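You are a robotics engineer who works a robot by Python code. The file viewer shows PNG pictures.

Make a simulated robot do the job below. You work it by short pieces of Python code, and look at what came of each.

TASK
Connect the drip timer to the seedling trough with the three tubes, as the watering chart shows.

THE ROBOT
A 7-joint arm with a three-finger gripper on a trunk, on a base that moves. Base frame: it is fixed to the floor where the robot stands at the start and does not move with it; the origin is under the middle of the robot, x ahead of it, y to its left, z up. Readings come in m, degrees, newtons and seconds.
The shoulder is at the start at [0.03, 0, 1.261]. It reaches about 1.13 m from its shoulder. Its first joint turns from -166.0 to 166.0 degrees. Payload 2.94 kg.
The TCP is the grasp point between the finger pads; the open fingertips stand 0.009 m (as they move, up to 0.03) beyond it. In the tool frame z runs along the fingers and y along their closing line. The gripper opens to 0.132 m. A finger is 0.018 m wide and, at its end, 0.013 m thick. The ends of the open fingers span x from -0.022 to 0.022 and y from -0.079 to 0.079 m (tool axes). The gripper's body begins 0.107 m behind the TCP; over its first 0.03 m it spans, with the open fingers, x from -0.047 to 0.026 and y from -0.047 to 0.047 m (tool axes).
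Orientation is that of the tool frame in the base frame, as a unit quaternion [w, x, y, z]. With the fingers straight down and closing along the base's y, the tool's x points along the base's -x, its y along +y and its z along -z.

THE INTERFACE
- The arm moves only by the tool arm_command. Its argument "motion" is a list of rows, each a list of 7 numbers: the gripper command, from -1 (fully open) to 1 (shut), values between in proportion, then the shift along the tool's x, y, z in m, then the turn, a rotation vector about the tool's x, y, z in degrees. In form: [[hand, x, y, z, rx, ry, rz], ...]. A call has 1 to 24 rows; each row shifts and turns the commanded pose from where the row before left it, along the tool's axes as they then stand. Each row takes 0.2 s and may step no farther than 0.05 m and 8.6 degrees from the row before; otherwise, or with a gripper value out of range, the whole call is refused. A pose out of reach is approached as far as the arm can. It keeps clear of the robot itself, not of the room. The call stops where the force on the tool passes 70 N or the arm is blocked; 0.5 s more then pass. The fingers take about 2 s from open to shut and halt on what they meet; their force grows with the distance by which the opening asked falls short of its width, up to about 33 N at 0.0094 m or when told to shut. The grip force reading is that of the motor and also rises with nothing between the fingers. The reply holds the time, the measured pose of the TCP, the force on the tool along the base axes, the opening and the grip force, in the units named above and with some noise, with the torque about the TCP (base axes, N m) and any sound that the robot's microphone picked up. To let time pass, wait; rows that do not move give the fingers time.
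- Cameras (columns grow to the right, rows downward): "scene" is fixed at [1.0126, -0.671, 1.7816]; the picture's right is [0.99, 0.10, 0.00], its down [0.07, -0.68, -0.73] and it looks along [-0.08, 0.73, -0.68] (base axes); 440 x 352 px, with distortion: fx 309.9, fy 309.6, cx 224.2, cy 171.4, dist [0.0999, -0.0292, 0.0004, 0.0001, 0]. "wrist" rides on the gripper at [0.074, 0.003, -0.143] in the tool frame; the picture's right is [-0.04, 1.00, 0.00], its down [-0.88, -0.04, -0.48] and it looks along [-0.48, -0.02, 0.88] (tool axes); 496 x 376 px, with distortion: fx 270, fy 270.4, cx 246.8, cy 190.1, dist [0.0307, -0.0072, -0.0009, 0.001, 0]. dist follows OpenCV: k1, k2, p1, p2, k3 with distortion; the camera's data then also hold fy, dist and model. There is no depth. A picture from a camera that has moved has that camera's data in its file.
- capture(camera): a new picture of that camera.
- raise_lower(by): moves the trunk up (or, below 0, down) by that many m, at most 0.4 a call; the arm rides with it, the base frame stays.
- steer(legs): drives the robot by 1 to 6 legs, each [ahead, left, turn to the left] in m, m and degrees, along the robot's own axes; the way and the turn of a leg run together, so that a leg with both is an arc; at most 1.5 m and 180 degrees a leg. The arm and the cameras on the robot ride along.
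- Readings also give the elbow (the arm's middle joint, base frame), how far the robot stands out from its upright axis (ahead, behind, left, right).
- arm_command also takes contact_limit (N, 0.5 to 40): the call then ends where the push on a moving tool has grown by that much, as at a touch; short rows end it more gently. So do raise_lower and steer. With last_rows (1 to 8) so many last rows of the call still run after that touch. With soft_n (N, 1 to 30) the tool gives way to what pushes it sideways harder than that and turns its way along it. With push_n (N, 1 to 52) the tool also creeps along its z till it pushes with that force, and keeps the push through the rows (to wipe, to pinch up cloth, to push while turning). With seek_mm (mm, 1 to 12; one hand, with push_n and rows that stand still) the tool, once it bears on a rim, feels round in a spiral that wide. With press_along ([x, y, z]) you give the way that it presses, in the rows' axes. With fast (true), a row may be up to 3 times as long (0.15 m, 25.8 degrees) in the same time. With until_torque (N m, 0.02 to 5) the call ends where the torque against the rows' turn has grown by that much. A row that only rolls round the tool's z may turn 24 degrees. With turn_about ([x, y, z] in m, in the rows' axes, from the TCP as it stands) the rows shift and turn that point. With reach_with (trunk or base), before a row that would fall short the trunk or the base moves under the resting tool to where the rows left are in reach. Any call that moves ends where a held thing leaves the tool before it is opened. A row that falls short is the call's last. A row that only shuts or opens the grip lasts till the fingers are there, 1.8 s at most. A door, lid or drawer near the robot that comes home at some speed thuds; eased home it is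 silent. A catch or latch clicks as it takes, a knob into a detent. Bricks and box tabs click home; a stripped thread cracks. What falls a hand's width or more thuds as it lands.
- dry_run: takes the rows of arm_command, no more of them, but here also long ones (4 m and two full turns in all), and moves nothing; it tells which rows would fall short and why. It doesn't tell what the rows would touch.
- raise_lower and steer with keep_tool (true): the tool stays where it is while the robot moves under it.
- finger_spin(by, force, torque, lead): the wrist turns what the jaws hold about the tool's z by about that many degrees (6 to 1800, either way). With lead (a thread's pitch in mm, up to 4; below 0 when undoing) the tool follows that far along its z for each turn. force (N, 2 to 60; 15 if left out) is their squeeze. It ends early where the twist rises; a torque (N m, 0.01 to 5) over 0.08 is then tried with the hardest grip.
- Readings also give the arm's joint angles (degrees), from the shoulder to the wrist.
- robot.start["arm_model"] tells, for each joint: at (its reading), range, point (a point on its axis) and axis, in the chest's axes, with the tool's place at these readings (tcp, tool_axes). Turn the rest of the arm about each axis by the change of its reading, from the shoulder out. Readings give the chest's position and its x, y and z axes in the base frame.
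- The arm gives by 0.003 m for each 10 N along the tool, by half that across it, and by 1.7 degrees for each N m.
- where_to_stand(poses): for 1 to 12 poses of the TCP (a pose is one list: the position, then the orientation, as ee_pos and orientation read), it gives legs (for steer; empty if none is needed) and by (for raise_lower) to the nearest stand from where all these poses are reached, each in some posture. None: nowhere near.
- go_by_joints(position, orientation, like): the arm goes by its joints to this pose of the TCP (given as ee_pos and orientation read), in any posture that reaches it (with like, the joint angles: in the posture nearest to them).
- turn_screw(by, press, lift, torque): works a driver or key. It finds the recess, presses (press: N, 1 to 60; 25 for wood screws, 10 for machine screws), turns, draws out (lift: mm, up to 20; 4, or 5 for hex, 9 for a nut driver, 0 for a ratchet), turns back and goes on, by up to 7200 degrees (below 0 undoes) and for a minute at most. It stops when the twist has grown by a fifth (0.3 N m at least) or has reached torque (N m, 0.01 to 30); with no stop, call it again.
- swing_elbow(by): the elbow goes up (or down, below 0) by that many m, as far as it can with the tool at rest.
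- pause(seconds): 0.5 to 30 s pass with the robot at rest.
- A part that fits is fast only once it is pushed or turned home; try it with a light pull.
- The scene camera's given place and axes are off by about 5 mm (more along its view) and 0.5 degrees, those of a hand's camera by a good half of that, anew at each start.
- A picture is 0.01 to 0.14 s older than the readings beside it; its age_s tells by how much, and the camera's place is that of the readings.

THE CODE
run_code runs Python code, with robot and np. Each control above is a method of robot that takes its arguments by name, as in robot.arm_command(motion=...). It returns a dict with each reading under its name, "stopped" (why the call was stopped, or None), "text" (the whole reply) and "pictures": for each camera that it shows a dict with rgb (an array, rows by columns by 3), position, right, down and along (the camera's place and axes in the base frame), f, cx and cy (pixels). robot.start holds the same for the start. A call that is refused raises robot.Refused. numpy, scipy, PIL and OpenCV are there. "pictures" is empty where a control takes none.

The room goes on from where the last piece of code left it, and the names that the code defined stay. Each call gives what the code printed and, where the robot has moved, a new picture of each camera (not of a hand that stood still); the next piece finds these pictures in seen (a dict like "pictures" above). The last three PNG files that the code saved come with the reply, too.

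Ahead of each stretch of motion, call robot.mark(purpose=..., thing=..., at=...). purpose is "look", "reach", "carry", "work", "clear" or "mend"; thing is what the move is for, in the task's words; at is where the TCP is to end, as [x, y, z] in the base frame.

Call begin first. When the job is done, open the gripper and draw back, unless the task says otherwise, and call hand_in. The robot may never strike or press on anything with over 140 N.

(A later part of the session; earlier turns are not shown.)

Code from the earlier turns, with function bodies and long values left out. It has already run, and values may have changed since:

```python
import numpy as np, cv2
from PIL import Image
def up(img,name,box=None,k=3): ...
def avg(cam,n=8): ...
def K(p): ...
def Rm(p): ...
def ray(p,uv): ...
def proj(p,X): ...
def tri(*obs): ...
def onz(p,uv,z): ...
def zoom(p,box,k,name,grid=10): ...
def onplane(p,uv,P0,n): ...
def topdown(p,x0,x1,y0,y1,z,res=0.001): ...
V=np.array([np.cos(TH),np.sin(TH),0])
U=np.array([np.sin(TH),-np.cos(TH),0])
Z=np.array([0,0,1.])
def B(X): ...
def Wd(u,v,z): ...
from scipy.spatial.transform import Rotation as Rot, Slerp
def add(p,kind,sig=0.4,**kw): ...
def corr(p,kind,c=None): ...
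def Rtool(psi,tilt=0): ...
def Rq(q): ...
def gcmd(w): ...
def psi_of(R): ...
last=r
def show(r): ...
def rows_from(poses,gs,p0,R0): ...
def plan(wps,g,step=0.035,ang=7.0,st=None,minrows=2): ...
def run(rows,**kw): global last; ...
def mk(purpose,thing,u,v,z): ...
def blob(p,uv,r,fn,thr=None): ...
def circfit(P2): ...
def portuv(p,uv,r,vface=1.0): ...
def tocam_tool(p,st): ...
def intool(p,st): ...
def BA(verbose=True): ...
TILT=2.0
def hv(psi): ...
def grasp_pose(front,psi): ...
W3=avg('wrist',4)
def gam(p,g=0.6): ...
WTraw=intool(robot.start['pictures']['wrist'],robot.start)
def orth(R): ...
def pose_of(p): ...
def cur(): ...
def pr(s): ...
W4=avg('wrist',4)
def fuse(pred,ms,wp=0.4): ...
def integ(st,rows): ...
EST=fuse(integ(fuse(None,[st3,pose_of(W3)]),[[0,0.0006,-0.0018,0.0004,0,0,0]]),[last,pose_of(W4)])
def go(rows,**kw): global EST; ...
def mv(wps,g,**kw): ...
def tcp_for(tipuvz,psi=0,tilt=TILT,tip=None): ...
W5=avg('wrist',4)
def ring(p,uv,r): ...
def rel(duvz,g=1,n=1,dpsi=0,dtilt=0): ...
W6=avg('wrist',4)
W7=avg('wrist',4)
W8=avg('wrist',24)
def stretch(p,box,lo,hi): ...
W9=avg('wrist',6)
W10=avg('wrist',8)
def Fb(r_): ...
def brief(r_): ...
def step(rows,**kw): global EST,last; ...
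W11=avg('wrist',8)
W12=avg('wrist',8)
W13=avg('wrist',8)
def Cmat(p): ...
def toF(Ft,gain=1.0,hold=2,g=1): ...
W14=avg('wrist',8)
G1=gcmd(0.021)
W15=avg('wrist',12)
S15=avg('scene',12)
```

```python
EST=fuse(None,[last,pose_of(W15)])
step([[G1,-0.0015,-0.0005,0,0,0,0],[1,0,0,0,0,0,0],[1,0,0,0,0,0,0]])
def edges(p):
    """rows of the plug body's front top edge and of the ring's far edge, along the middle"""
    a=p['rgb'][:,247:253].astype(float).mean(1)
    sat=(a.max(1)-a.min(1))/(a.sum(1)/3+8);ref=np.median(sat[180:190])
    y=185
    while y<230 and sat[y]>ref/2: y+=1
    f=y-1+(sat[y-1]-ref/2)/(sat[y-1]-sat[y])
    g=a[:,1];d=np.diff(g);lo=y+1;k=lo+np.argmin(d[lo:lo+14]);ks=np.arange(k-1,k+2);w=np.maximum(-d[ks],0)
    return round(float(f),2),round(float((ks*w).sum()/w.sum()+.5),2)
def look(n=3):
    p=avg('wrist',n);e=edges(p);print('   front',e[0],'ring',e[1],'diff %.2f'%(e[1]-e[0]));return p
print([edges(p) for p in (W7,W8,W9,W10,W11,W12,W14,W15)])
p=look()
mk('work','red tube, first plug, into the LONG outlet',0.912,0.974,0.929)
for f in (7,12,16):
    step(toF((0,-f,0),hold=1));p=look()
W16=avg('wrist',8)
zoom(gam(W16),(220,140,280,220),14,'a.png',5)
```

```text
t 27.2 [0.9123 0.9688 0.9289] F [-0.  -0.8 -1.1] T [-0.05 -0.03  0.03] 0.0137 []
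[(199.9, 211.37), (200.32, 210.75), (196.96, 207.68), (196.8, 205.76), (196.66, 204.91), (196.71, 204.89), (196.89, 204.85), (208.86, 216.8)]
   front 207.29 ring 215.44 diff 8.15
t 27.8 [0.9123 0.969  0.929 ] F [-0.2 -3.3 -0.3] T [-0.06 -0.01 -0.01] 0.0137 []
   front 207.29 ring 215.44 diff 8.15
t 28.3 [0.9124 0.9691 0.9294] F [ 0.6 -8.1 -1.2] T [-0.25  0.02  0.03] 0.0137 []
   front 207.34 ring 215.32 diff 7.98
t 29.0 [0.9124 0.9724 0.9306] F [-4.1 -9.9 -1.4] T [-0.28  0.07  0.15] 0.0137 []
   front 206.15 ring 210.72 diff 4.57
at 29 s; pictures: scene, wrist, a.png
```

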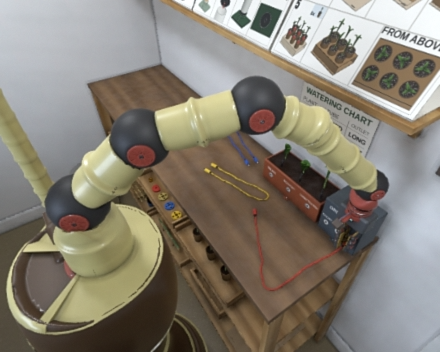

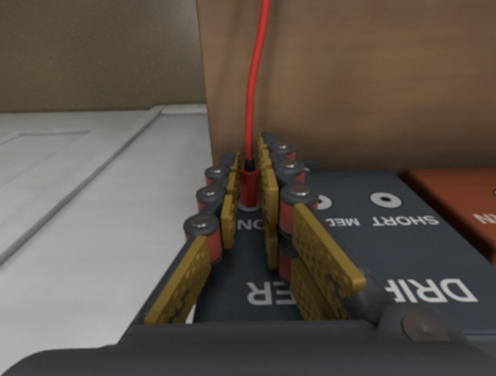

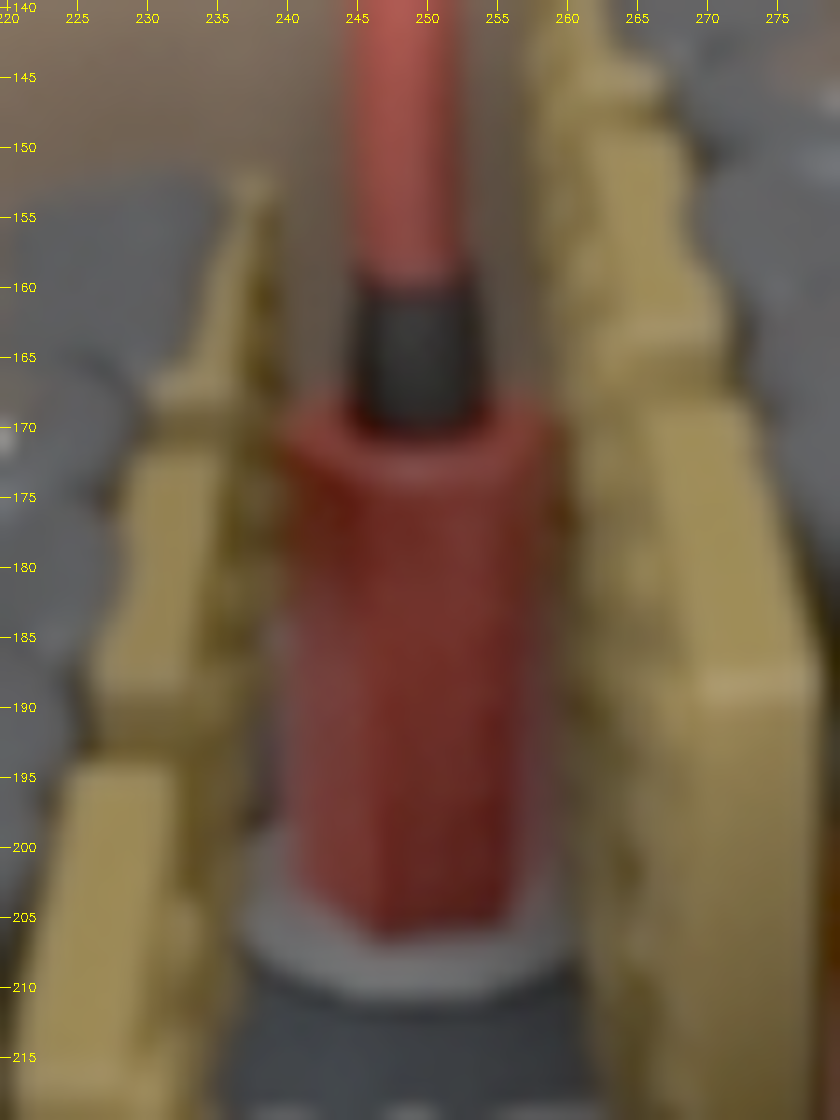

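```python
for f in (14,18):
    step(toF((0,-f,0),hold=1));p=look()
W17=avg('wrist',8)
zoom(gam(W17),(220,140,280,220),14,'a.png',5)
print(last['text'])
```

```text
t 29.5 [0.9124 0.9725 0.9307] F [ -1.6 -12.7   0.1] T [-0.38  0.02  0.03] 0.0137 []
   front 206.0 ring 210.69 diff 4.69
t 30.0 [0.9125 0.9728 0.931 ] F [  1.5 -17.8   0.1] T [-0.42 -0.02  0.  ] 0.0137 []
   front 205.86 ring 210.43 diff 4.57
clock: 30.0
ee_pos: [1.3323, -0.0621, 0.931]
orientation: [0.006, -0.349, 0.937, 0.007]
wrist_force: [-12.6, -12.7, 0.1]
wrist_torque: [-0.29, 0.31, 0.0]
opening: 0.0137
grip_force: 32.9
joint angles: [24.8, 46.4, 20.5, 68.2, 1.2, 44.1, -26.5]
elbow: [1.0146, -0.1519, 1.4667]
joints allow a turn about the tool's z of: [190.0, -140.0]
trunk travel left (down, up): [-0.325, 0.215]
robot x, y, heading: [0.6202, -0.2682, 39.9]
stands out: [0.739, 0.29, 0.281, 0.357]
chest position: [0.6261, -0.2686, 1.2599]
chest axes: [[0.7678, 0.6406, -0.0034], [-0.6406, 0.7678, 0.0018], [0.0038, 0.0008, 1.0]]
at 30 s; pictures: scene, wrist, a.png
```

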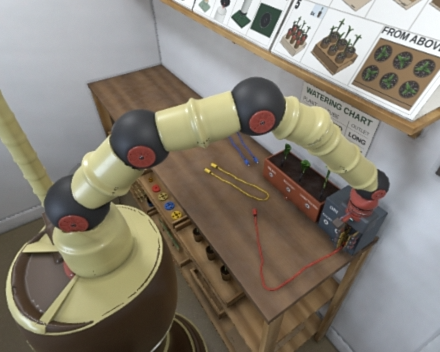

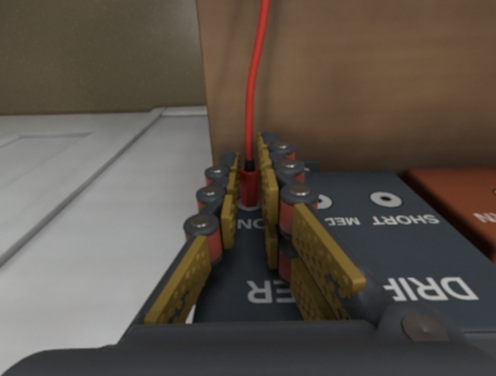

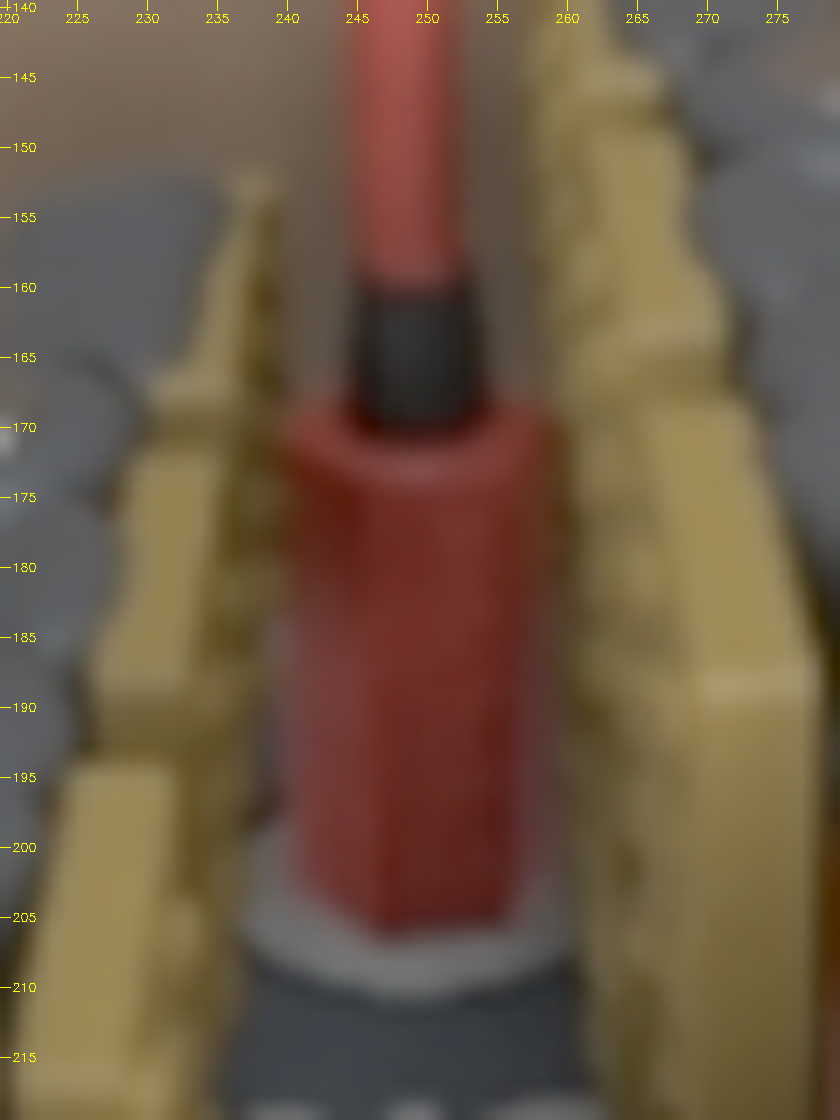

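```python
step(toF((0,-2,0),hold=0));p=look()
step(toF((0,4,0),hold=2));p=look()
W18=avg('wrist',8)
zoom(gam(W18),(220,140,280,220),14,'a.png',5)
```

```text
t 30.6 [0.9123 0.9724 0.9306] F [ 1.1 -6.7  0.5] T [-0.16  0.    0.  ] 0.0137 []
   front 205.88 ring 210.67 diff 4.79
t 31.3 [0.9118 0.9728 0.9304] F [0.3 3.8 2. ] T [ 0.12  0.04 -0.01] 0.0137 []
   front 205.95 ring 210.85 diff 4.90
at 31 s; pictures: scene, wrist, a.png
```

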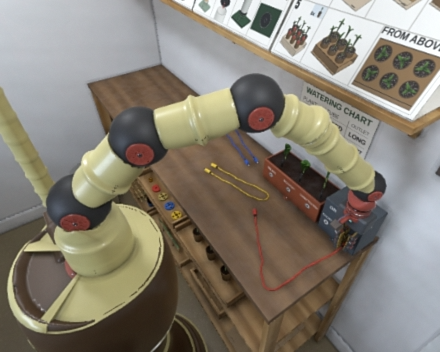

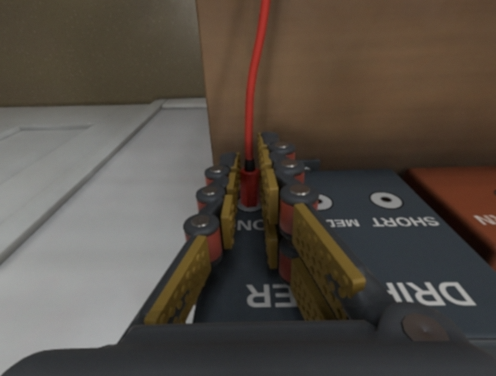

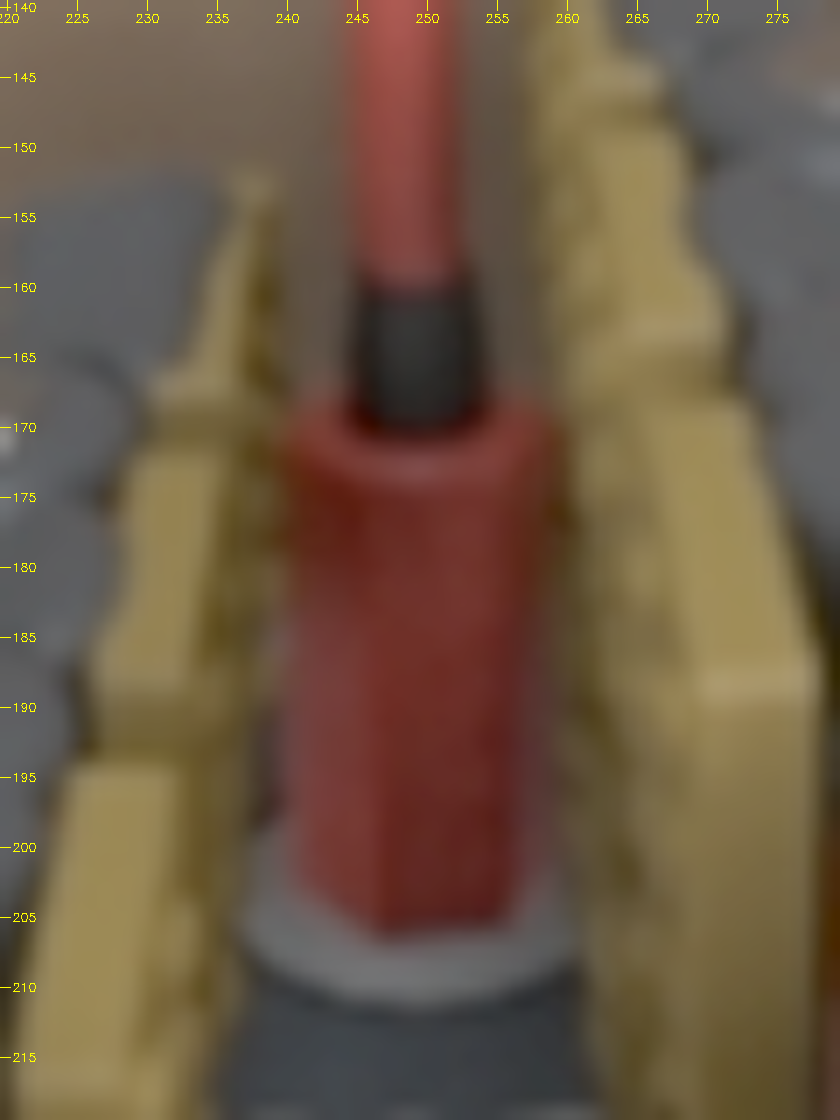

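```python
def tdB(p,kind,u0,u1,v0,v1,z,res=0.0005,name='a.png',tick=0.02):
    w=corr(p,kind);us=np.arange(u0,u1,res);vs=np.arange(v1,v0,-res);UU,VV=np.meshgrid(us,vs)
    pts=UU.reshape(-1,1)*U+VV.reshape(-1,1)*V+z*Z
    uv=proj(w,pts).reshape(UU.shape+(2,)).astype(np.float32)
    im=cv2.remap(gam(p,0.75)['rgb'],uv[...,0],uv[...,1],cv2.INTER_CUBIC).copy()
    for u in np.arange(np.ceil(u0/tick)*tick,u1,tick):
        x=int(round((u-u0)/res));cv2.putText(im,'%.2f'%u,(x-15,12),0,.4,(255,255,0),1)
        for v in np.arange(np.ceil(v0/tick)*tick,v1,tick): cv2.circle(im,(x,int(round((v1-v)/res))),1,(255,255,0),-1)
    for v in np.arange(np.ceil(v0/tick)*tick,v1,tick): cv2.putText(im,'%.2f'%v,(0,int(round((v1-v)/res))+4),0,.4,(255,255,0),1)
    Image.fromarray(im).save(name)
S=avg('scene',12)
tdB(S,'s',0.5,0.98,0.66,1.02,0.867,res=0.0004,tick=0.04)
tdB(S,'s',0.55,0.69,0.78,0.9,0.867,res=0.00015,name='b.png')
```

```text
at 31 s; pictures: a.png, b.png
```

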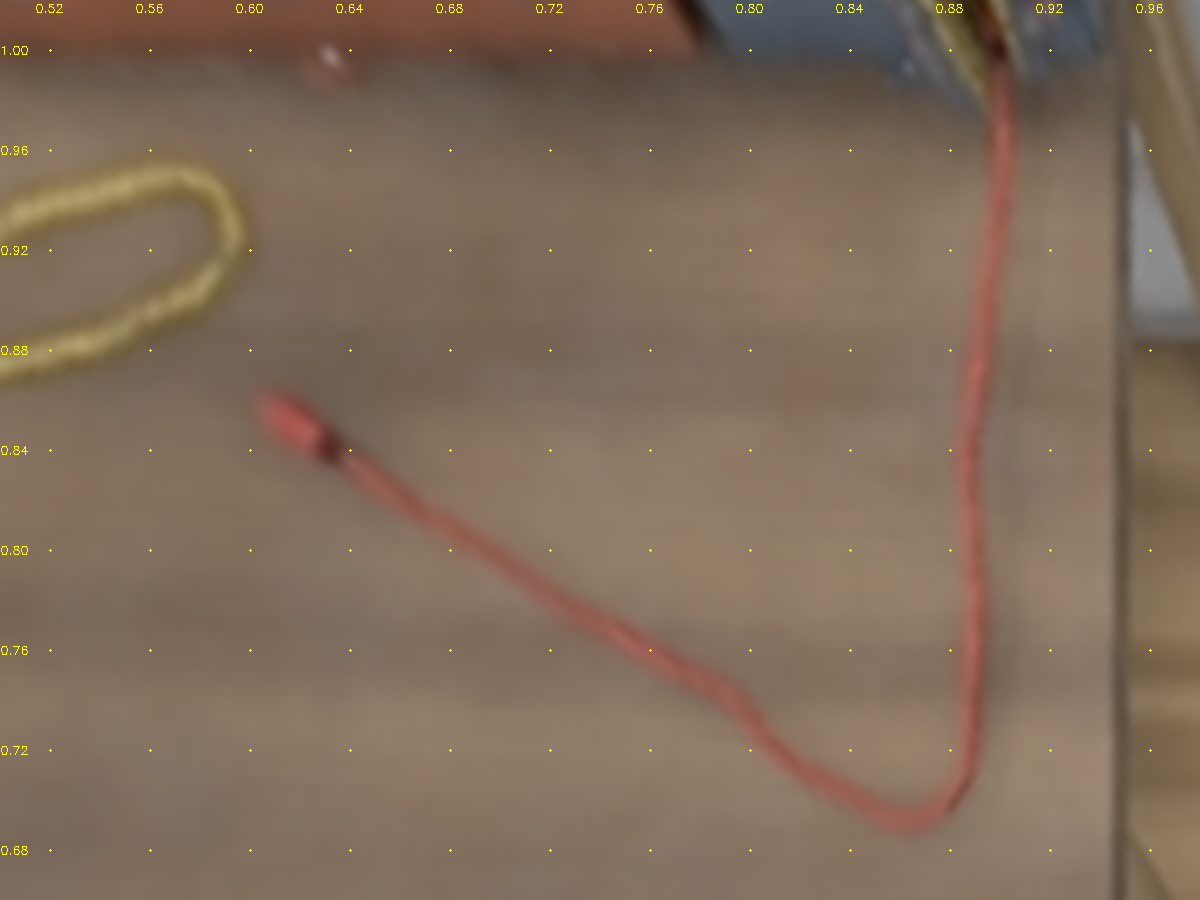

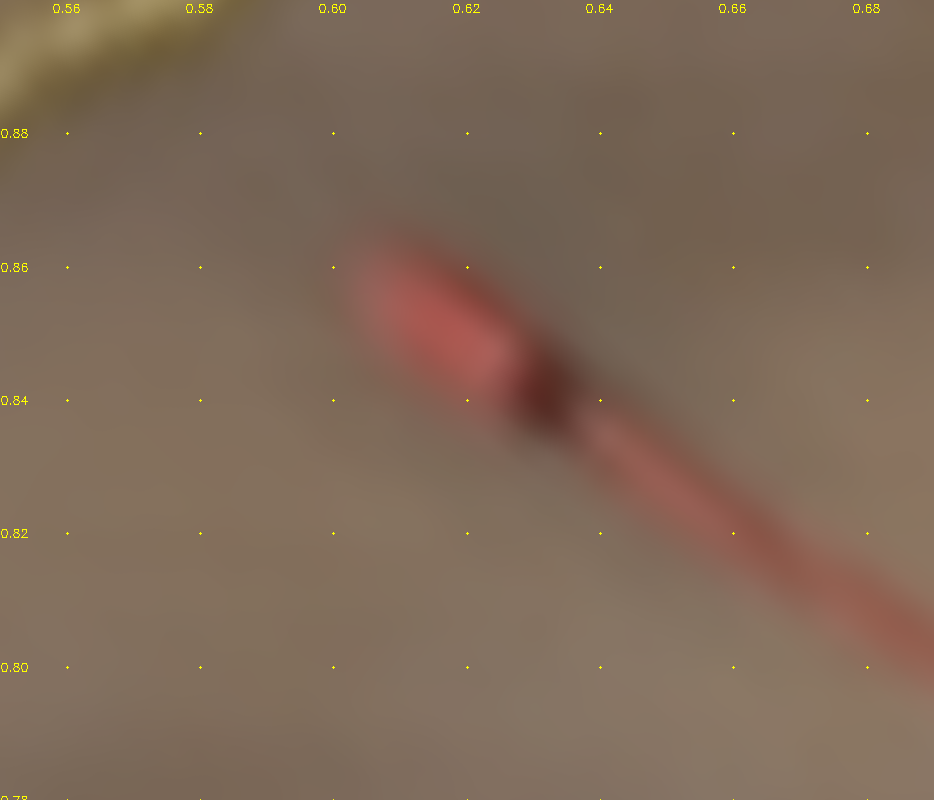

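```python
EST=fuse(None,[last,cur()]);EST['ee_pos']=EST['ee_pos']-Wd(*(Cmat(EST['ee_pos'])@Fb(last)))
EST['R']=Rtool(0.3,2.2);q=Rot.from_matrix(EST['R']).as_quat();EST['orientation']=[q[3],q[0],q[1],q[2]];pr(EST)
GO=gcmd(0.030)
gp=grasp_pose((0.6065,0.8585),55);print(gp)
mk('clear','red tube, first plug',0.912,0.955,0.96)
go([[gcmd(0.026),0,0,0,0,0,0]])
mk('reach','red tube, second plug',*gp[:3])
mv([(0.911,0.962,0.958,0,TILT),(0.86,0.925,0.972,10,TILT),(0.68,0.858,0.955,47,TILT),(gp[0],gp[1],0.915,gp[3],TILT)],GO)
from scipy.optimize import minimize
ZB=0.861
def hexpts(front,psi,z,L=0.026,Rr=0.0069,roll=0):
    h=np.r_[hv(psi),0];s=np.array([-h[1],h[0],0]);f=np.array([front[0],front[1],z]);a=np.radians(np.arange(6)*60+roll)
    P_=[f-h*l+Rr*(np.cos(t)*s+np.sin(t)*np.array([0,0,1])) for l in(0,L) for t in a]
    return np.array([Wd(*q) for q in P_])
def colscore(img,col):
    a=img.astype(float)+4;s=a.sum(2);r_,g_,b_=a[...,0]/s,a[...,1]/s,a[...,2]/s
    if col=='r': return r_-g_
    if col=='y': return g_-b_
    if col=='b': return b_-r_
def fitplug(p,col,front,psi,z=ZB+0.006,name='a.png'):
    w=corr(p,'w');uv=proj(w,hexpts(front,psi,z));c=uv.mean(0).round().astype(int);r_=42;k=4
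    x0,y0=max(0,c[0]-r_),max(0,c[1]-r_);img=p['rgb'][y0:c[1]+r_,x0:c[0]+r_]
    sc=cv2.resize(colscore(img,col).astype(np.float32),None,fx=k,fy=k,interpolation=cv2.INTER_CUBIC)
    def mask(x):
        q=(proj(w,hexpts(x[:2],x[2],z))-[x0,y0]+.5)*k-.5;m=np.zeros(sc.shape,np.uint8)
        cv2.fillConvexPoly(m,cv2.convexHull((q*16).round().astype(np.int32)),255,cv2.LINE_AA,4);return m/255.
    bg=np.median(sc);fg=np.percentile(sc,97.5);T=np.clip((sc-bg)/(fg-bg),0,1)-0.5
    best=None
    for du in np.arange(-.008,.0081,.002):
        for dv in np.arange(-.008,.0081,.002):
            x=np.array([front[0]+du,front[1]+dv,psi]);v=-(mask(x)*T).sum()
            if best is None or v<best[0]: best=(v,x)
    x=best[1];S_=np.array([.001,.001,3.])
    o=minimize(lambda y:-(mask(x+y*S_)*T).sum(),np.zeros(3),method='Nelder-Mead',options=dict(initial_simplex=np.vstack([np.zeros(3),np.eye(3)]),xatol=.02,fatol=.05));x=x+o.x*S_
    K_=11;im=cv2.resize(gam(dict(rgb=img))['rgb'],None,fx=K_,fy=K_,interpolation=cv2.INTER_CUBIC).copy()
    q=(proj(w,hexpts(x[:2],x[2],z))-[x0,y0]+.5)*K_-.5;cv2.polylines(im,[cv2.convexHull(q.round().astype(np.int32))],True,(0,255,0),1)
    Image.fromarray(im).save(name);print('plug front',x);return x
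W=avg('wrist',6);pr(pose_of(W));fx=fitplug(W,'r',(0.6065,0.8585),55)
```

```text
TCP [0.9113 0.9707 0.9289] psi 0.30 z [-0.0002  0.0384 -0.9993]
(np.float64(0.6272982189338273), np.float64(0.8439369303211982), 0.8925, 55, 2.0)
t 33.0 uvz [0.9118 0.9714 0.9295] psi 0.4 z [-0.0037  0.0482 -0.9988] F [ 0.3  0.2 -0.3] T [ 0.03 -0.03  0.01] open 0.0262 grip 0.0 stopped None
    mean force: [0.91, 0.42, -0.1] | joint angles: [25.2, 44.6, 21.7, 70.2, 2.2, 40.9, -27.7] | joints allow a turn about the tool's z of: [200.0, -140.0]
TCP [0.9118 0.9712 0.9291] psi 0.33 z [-0.0026  0.0439 -0.999 ]
t 36.5 uvz [0.6261 0.8438 0.9137] psi 54.8 z [-0.0263  0.0169 -0.9995] F [ 0.1 -0.2 -0.1] T [ 0.    0.   -0.01] open 0.03 grip 0.1 stopped None
    joint angles: [2.2, 23.4, 35.3, 97.6, 4.3, 22.5, -61.6] | joints allow a turn about the tool's z of: [230.0, -110.0]
TCP [0.6266 0.8438 0.9145] psi 54.85 z [-0.0275  0.0172 -0.9995]
TCP [0.6264 0.8438 0.9148] psi 54.80 z [-0.0278  0.0151 -0.9995]
plug front [ 0.6085  0.8591 54.6315]
at 37 s; pictures: scene, wrist, a.png
```

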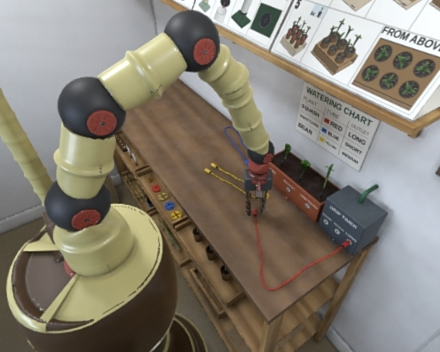

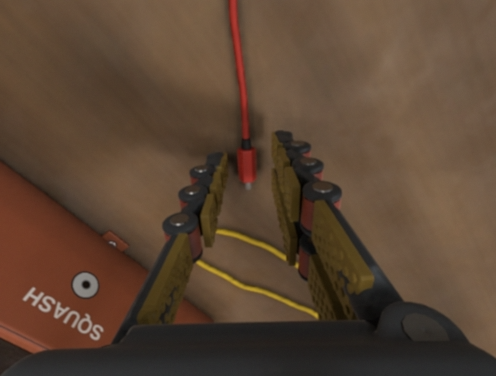

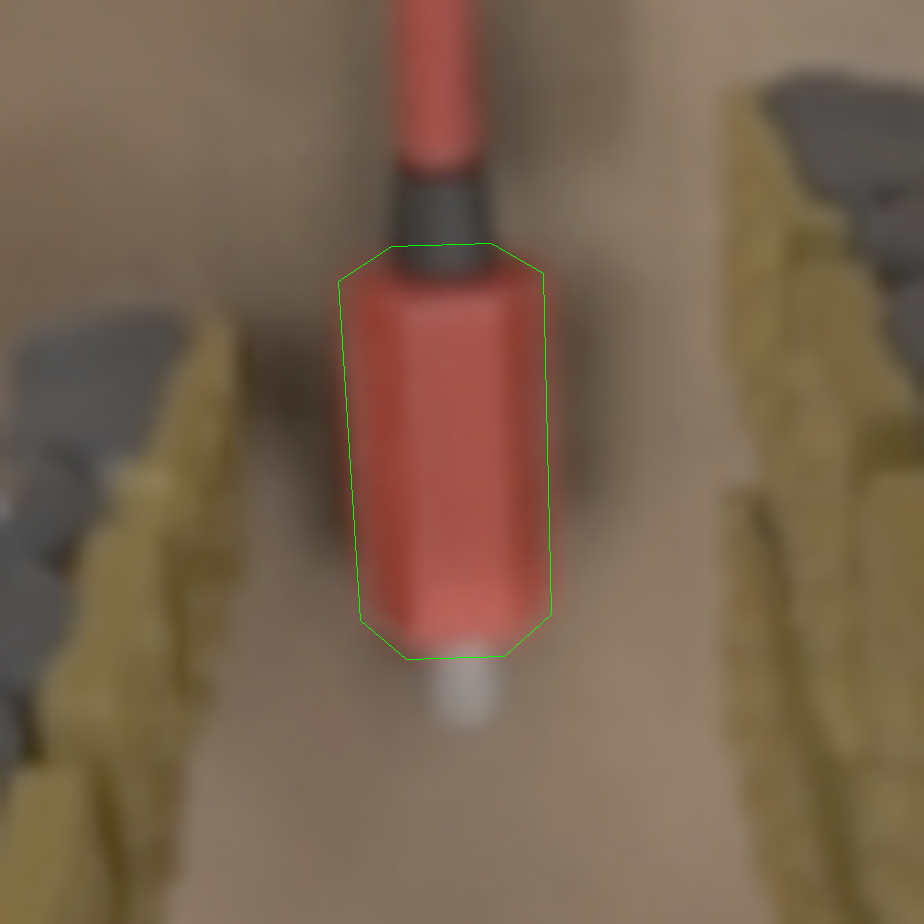

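```python
BACK=0.0264
def withest(p):
    q=dict(p);R=EST['R'];q['position']=EST['ee_pos']+R@WTraw['position']
    for k in('right','down','along'): q[k]=R@WTraw[k]
    return q
def grab(fx,zg=0.8925,gopen=GO):
    gp=list(grasp_pose(fx[:2],fx[2]));gp[2]=zg
    rows=plan([gp],gopen,st=EST,step=0.012)+[[1,0,0,0,0,0,0],[1,0,0,0,0,0,0]]
    go(rows);p=avg('wrist',6);zoom(gam(p),(215,135,285,220),12,'a.png',5);print(edges(p));return p
fx=fitplug(withest(W),'r',fx[:2],fx[2],name='b.png')
Wg=grab(fx)
```

```text
plug front [ 0.6088  0.8591 54.8131]
t 38.6 uvz [0.6316 0.8424 0.8891] psi 54.8 z [-0.0263  0.0169 -0.9995] F [0.2 0.2 0. ] T [0.03 0.   0.01] open 0.0136 grip 32.6 stopped None
    mean force: [-0.37, 0.01, -0.39] | joint angles: [2.7, 25.9, 36.3, 96.1, 4.7, 20.6, -62.6] | joints allow a turn about the tool's z of: [230.0, -110.0]
TCP [0.6313 0.8429 0.8907] psi 54.82 z [-0.0269  0.0171 -0.9995]
(204.26, 210.68)
at 39 s; pictures: scene, wrist, b.png, a.png
```

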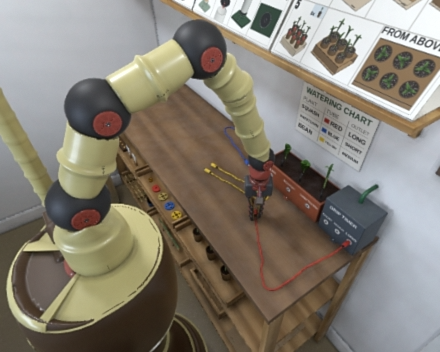

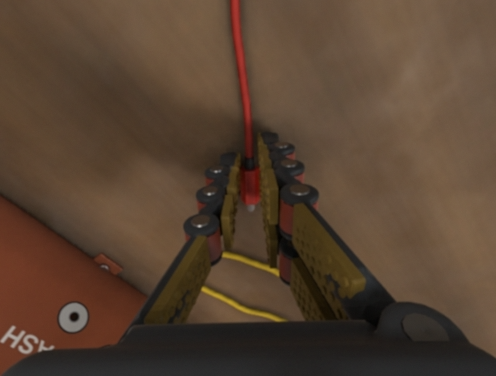

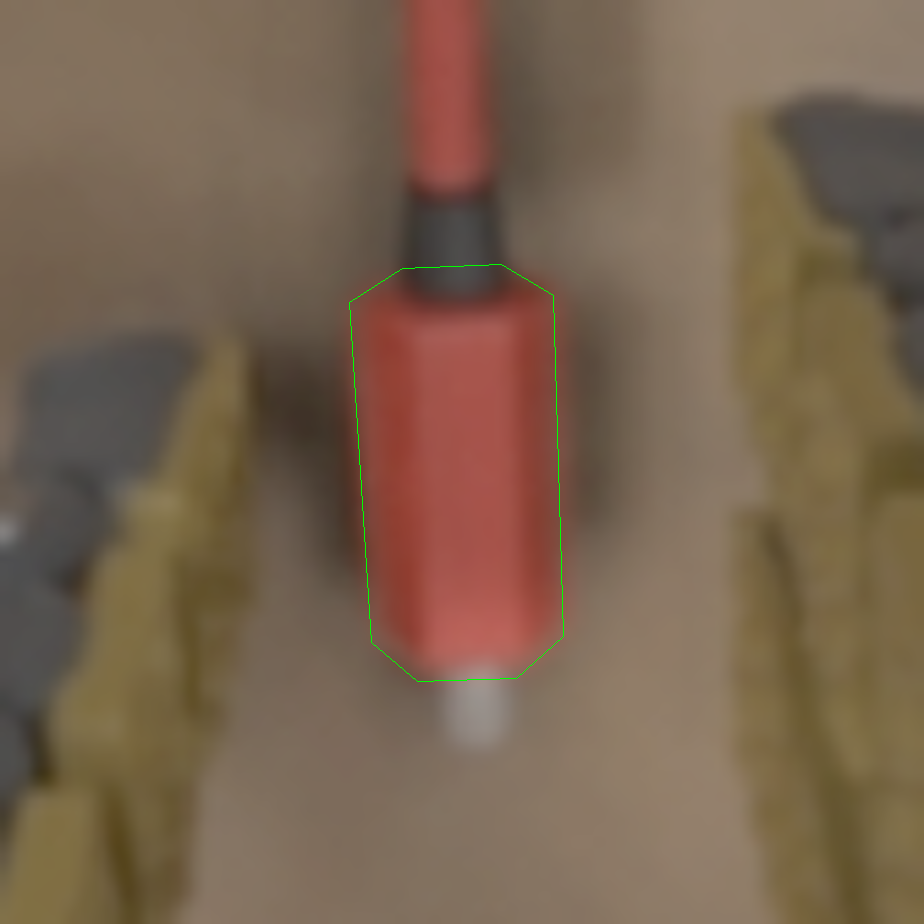

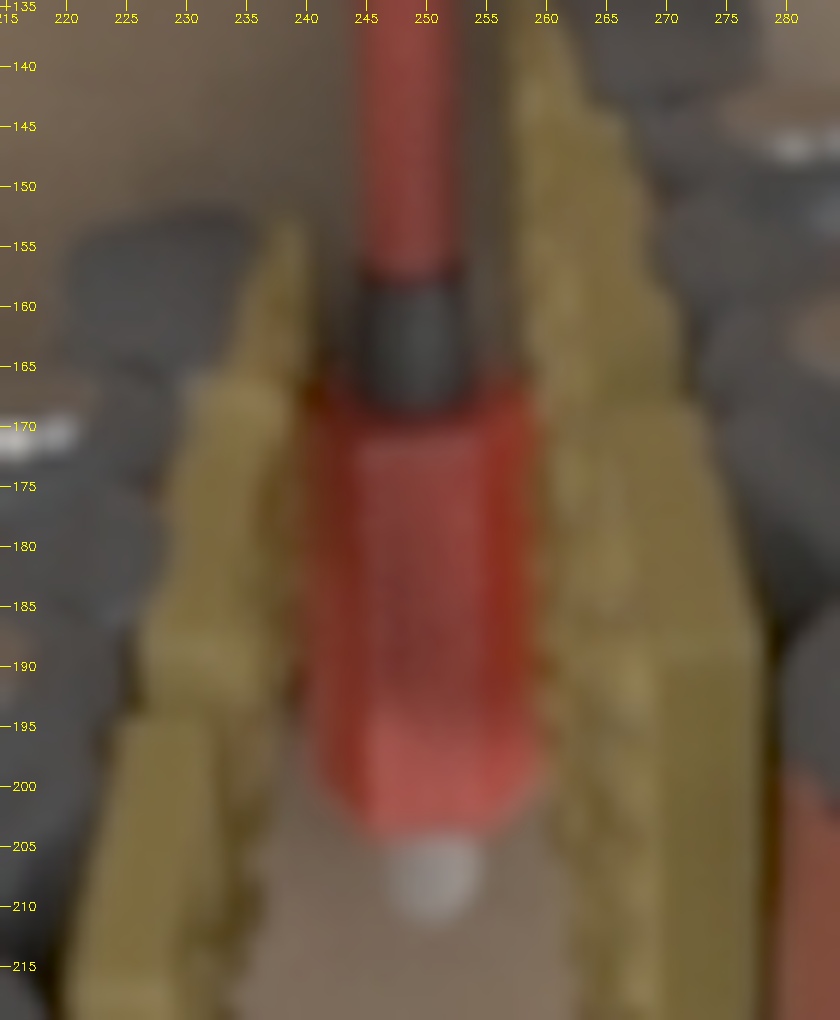

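```python
DZ=0.042
zgrasp=EST['ee_pos'][2]
def goal_for(u,vface,standoff,z,psi=0.0,xtip=0.0343):
    return (u,vface-standoff-xtip-0.0009,z,psi,TILT)
goal=goal_for(0.6302,1.0005,0.007,zgrasp+DZ);print(goal)
mk('carry','red tube, second plug, to the SQUASH port',goal[0],goal[1]+0.016,goal[2])
mv([(0.632,0.848,0.915,50,TILT),(0.631,0.895,0.936,15,TILT),(goal[0],0.935,goal[2],0,TILT),goal],1,step=0.028,ang=7.5)
def portview(name='a.png'):
    p=avg('wrist',6);zoom(gam(p),(220,160,280,235),14,name,5);return p
Wp=portview()
def hole(p,r0=206,r1=232):
    a=p['rgb'][r0:r1,243:260].astype(float).sum(2);a=cv2.GaussianBlur(a,(0,0),0.6)
    # darkest spot that has the bright ring beyond it
    best=None
    for y in range(1,a.shape[0]-6):
        for x in range(3,a.shape[1]-3):
            s=a[y+4:y+6,x].mean()-a[y,x]
            if best is None or s>best[0]: best=(s,y,x)
    _,y,x=best;ref=(a[y,x]+a[y+4:y+6,x].mean())/2
    ya,yb,xa,xb=max(0,y-2),y+4,max(0,x-6),x+7
    w=np.maximum(ref-a[ya:yb,xa:xb],0);Y,X=np.mgrid[ya:ya+w.shape[0],xa:xa+w.shape[1]]
    return (X*w).sum()/w.sum()+243,(Y*w).sum()/w.sum()+r0
print(hole(Wp),hole(W6),edges(Wp))
```

```text
(0.6302, 0.9582999999999999, np.float64(0.9327371974387935), 0.0, 2.0)
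t 41.1 uvz [0.628  0.9592 0.9336] psi 0.4 z [-0.0013  0.043  -0.9991] F [-0.3 -0.4 -0.1] T [0.01 0.02 0.02] open 0.0136 grip 32.6 stopped None
    joint angles: [1.2, 33.3, 28.1, 83.2, 0.4, 32.6, -2.5] | joints allow a turn about the tool's z of: [170.0, -170.0]
TCP [0.629  0.9586 0.934 ] psi 0.23 z [-0.0008  0.0404 -0.9992]
(np.float64(249.09974801585153), np.float64(216.01899276640296)) (np.float64(252.20286653157518), np.float64(209.52132814466842)) (204.98, 213.69)
at 41 s; pictures: scene, wrist, a.png
```

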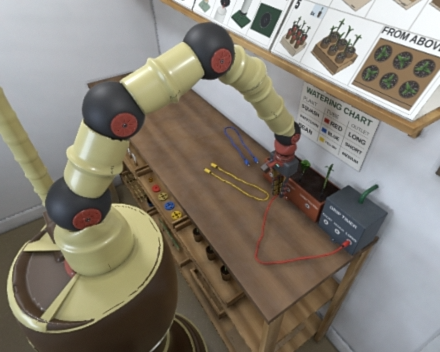

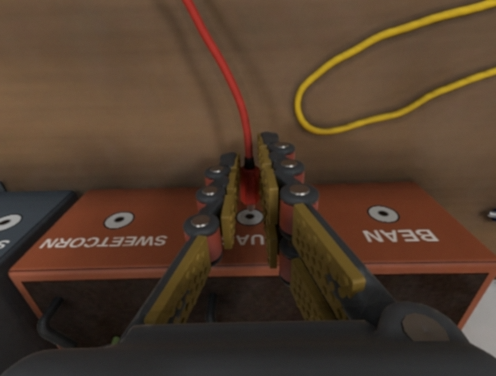

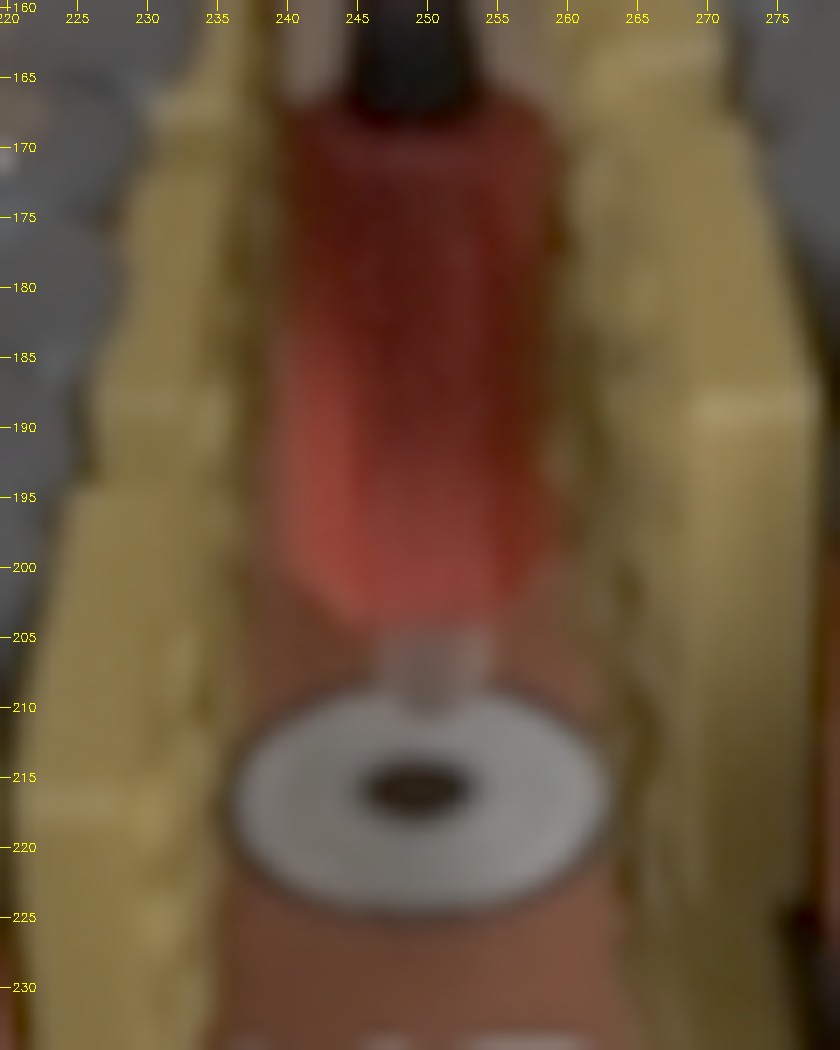

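```python
wt=corr(WTraw,'w')
def tooldepth(p,a,b,dist,r=20):
    ua=portuv(p,a,r)[0][0];ub=portuv(p,b,r)[0][0]
    R=pose_of(p)['R'];up_=R.T@Z
    def f(h): return np.linalg.norm(onplane(wt,ua,-h*up_,up_)-onplane(wt,ub,-h*up_,up_))-dist
    from scipy.optimize import brentq
    h=brentq(f,0,0.06);A=B(R@onplane(wt,ua,-h*up_,up_));Bb=B(R@onplane(wt,ub,-h*up_,up_))
    return h,A,Bb
print(tooldepth(Wp,(119,219),(382,213),0.1995))
print(tooldepth(W5,(251.5,237.5),(375,236),0.0958,17))
for nm,p,uv in(('sq',Wp,(249.3,216.5)),):
    print([ (o[1],o[2]) for o in portuv(withest(p),uv,16,0.999)])
```

```text
(0.025903669810225963, array([ 0.101 ,  0.0434, -0.0259]), array([-0.0985,  0.0444, -0.0259]))
(0.023691419007070655, array([-0.0001,  0.0626, -0.0237]), array([-0.0959,  0.0628, -0.0237]))
[(array([0.6295, 0.9122]), np.float64(0.009597855065753938)), (array([0.6303, 0.9123]), np.float64(0.00336892764345447))]
at 41 s; pictures: none, as the robot has not moved
```

```python
def ringrel(p,uv,r,rad=0.0096):
    """ring centre relative to the TCP, from the ring's known size"""
    s=pose_of(p);o=portuv(p,uv,r,1.0)[0];cam=B(corr(p,'w')['position']);X=np.array([o[1][0],1.0,o[1][1]])
    return cam+(X-cam)*rad/o[2]-B(s['ee_pos'])
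print('W3',ringrel(W3,(108,280),20),'W4',ringrel(W4,(112,279),20))
print('W hover',ringrel(W,(85,285),20),'Wg',ringrel(Wg,(73,317),21))
print('Wp',ringrel(Wp,(119,219),20),ringrel(Wp,(382,213),20),ringrel(Wp,(249.3,216.5),16))
```

```text
W3 [0.0041 0.1095 0.0181] W4 [0.0033 0.1082 0.0176]
W hover [ 0.0044  0.1553 -0.0034] Wg [-0.0012  0.1557  0.0206]
Wp [ 0.0977  0.0394 -0.0205] [-0.0969  0.0424 -0.0232] [ 0.0004  0.0407 -0.0219]
at 41 s; pictures: none, as the robot has not moved
```

```python
mk('work','red tube, second plug, into the SQUASH port',0.630,0.974,0.9325)
go(rel((0.001,0.002,-0.0013))+rel((0,0.012,0),n=4),contact_limit=4)
Wp=portview();print(edges(Wp))
```

```text
t 42.8 uvz [0.6299 0.9686 0.9328] psi 0.2 z [-0.0019  0.0412 -0.9991] F [-0.9  0.2  0.5] T [0.04 0.02 0.03] open 0.0136 grip 32.9 stopped stopped in row 5: the force on the tool changed by as much as was asked; the commanded pose now lies on the row's line, as far along as the tool got
    joint angles: [1.3, 34.9, 27.4, 81.3, 0.4, 33.9, -2.5] | joints allow a turn about the tool's z of: [170.0, -170.0] | stopped in row 5: the force on the tool changed by as much as was asked; the commanded pose now lies on the row's line, as far along as the tool got
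TCP [0.6296 0.9684 0.933 ] psi 0.28 z [-0.002   0.0394 -0.9992]
(204.17, 214.71)
at 43 s; pictures: scene, wrist, a.png
```

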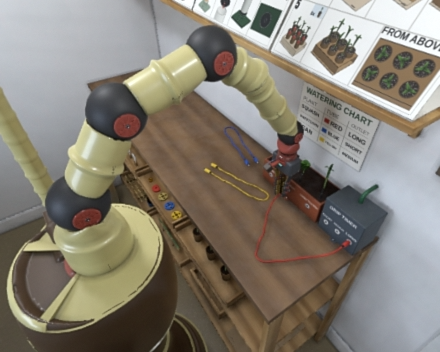

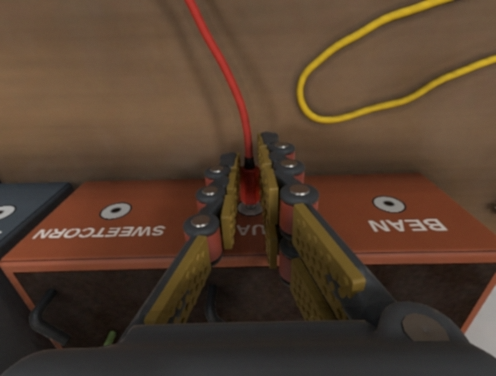

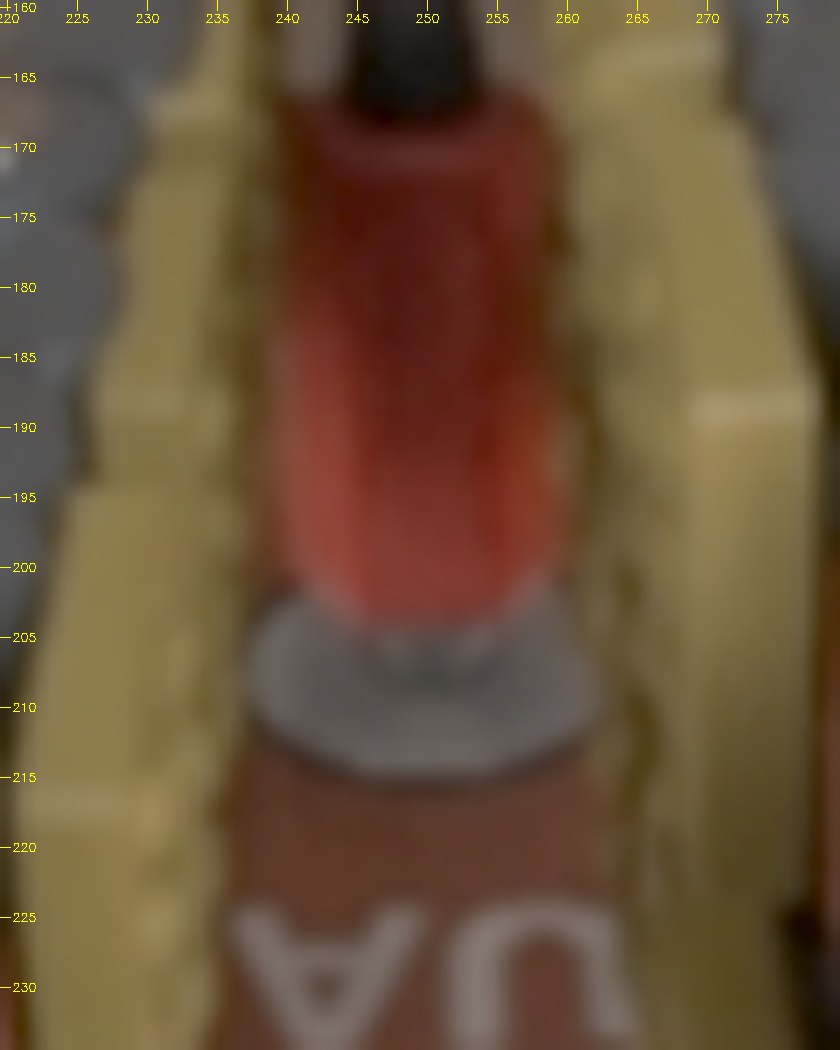

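```python
def rear(p):
    """row where the dark boot meets the body, as a sign of slip or tilt"""
    a=p['rgb'][:,247:251].astype(float).mean(1);sat=(a.max(1)-a.min(1));ref=np.median(sat[174:182]);y=178
    while y>150 and sat[y]>ref/2: y-=1
    return round(y+(ref/2-sat[y])/(sat[y+1]-sat[y]),2)
def press(maxit=7):
    p=avg('wrist',2);f0,r0=edges(p);b0=rear(p);tgt=10
    for i in range(maxit):
        step(toF((0,-tgt,0),hold=0));p=avg('wrist',3);f,r_=edges(p);b=rear(p);push=-Fb(last)[1]
        print('   front',f,'rear',b,'diff %.2f'%(r_-f))
        if abs((f-b)-(f0-b0))>2.2 or b<b0-2.5: print('plug shifts');return False
        if r_-f<5.3 and push>13.5: return True
        if push>17.5: print('high force');return False
        tgt=17 if r_-f<5.3 else min(19,max(14,push+5))
    return False
ok=press();print(ok);Wp=portview()
```

```text
t 43.2 [0.629  0.9685 0.9322] F [-2.5 -5.5 -2.4] T [-0.19  0.03  0.06] 0.0136 []
   front 204.11 rear 168.61 diff 9.64
t 43.7 [0.6288 0.9702 0.9335] F [ -0.9 -11.2  -4.1] T [-0.4   0.05  0.08] 0.0136 []
   front 204.12 rear 168.76 diff 7.69
t 44.1 [0.6287 0.9706 0.9335] F [ -0.9 -11.6  -2.9] T [-0.36  0.04  0.04] 0.0136 []
   front 204.2 rear 168.66 diff 7.59
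t 44.6 [0.6297 0.975  0.9329] F [ 0.9 -9.4 -5.5] T [-0.36  0.01 -0.04] 0.0136 []
   front 203.73 rear 168.82 diff 3.44
t 45.0 [0.6296 0.975  0.9332] F [  0.6 -10.1  -6.3] T [-0.42 -0.03 -0.05] 0.0136 []
   front 203.65 rear 168.87 diff 3.18
t 45.4 [0.6296 0.9751 0.9332] F [ -0.9 -14.1  -2.8] T [-0.43  0.04  0.05] 0.0136 []
   front 203.55 rear 168.84 diff 3.26
True
at 45 s; pictures: scene, wrist, a.png
```

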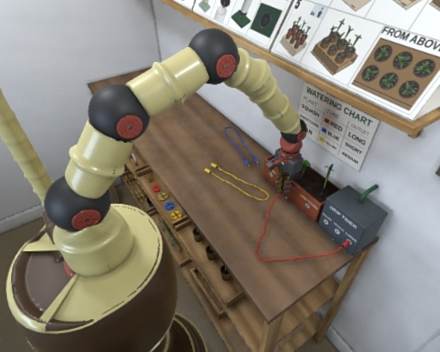

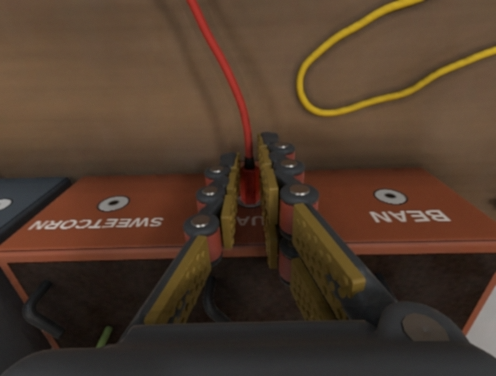

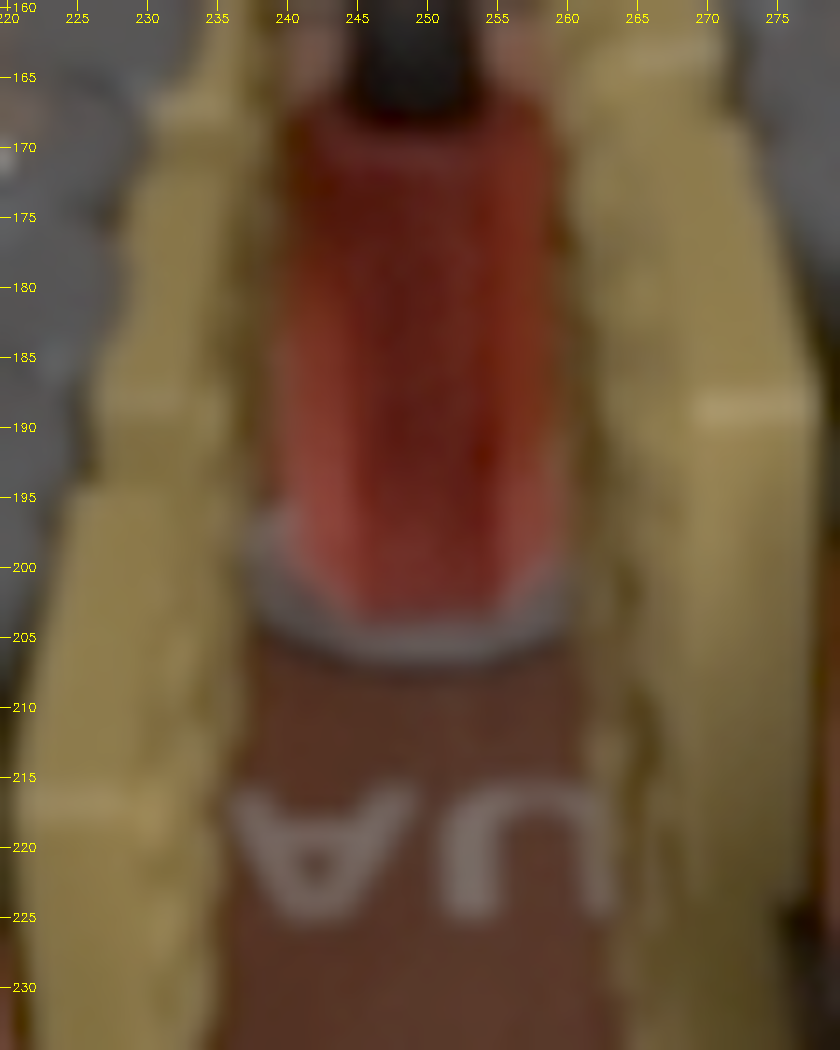

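```python
def pulltest():
    step(toF((0,1,0),hold=0));step(toF((0,4,0),hold=2))
    p=avg('wrist',4);f,r_=edges(p);print('   front',f,'ring',r_,'diff %.2f'%(r_-f));return p
Wp=pulltest()
S=avg('scene',12)
tdB(S,'s',0.1,0.98,0.64,1.16,0.867,res=0.0006,tick=0.04)
```

```text
t 45.9 [0.6297 0.9747 0.9325] F [-1.1 -1.9  1.1] T [0.03 0.01 0.04] 0.0136 []
t 46.6 [0.6291 0.9763 0.933 ] F [-0.8  0.6  3.3] T [ 0.14 -0.    0.06] 0.0136 []
   front 203.7 ring 207.33 diff 3.63
at 47 s; pictures: scene, wrist, a.png
```

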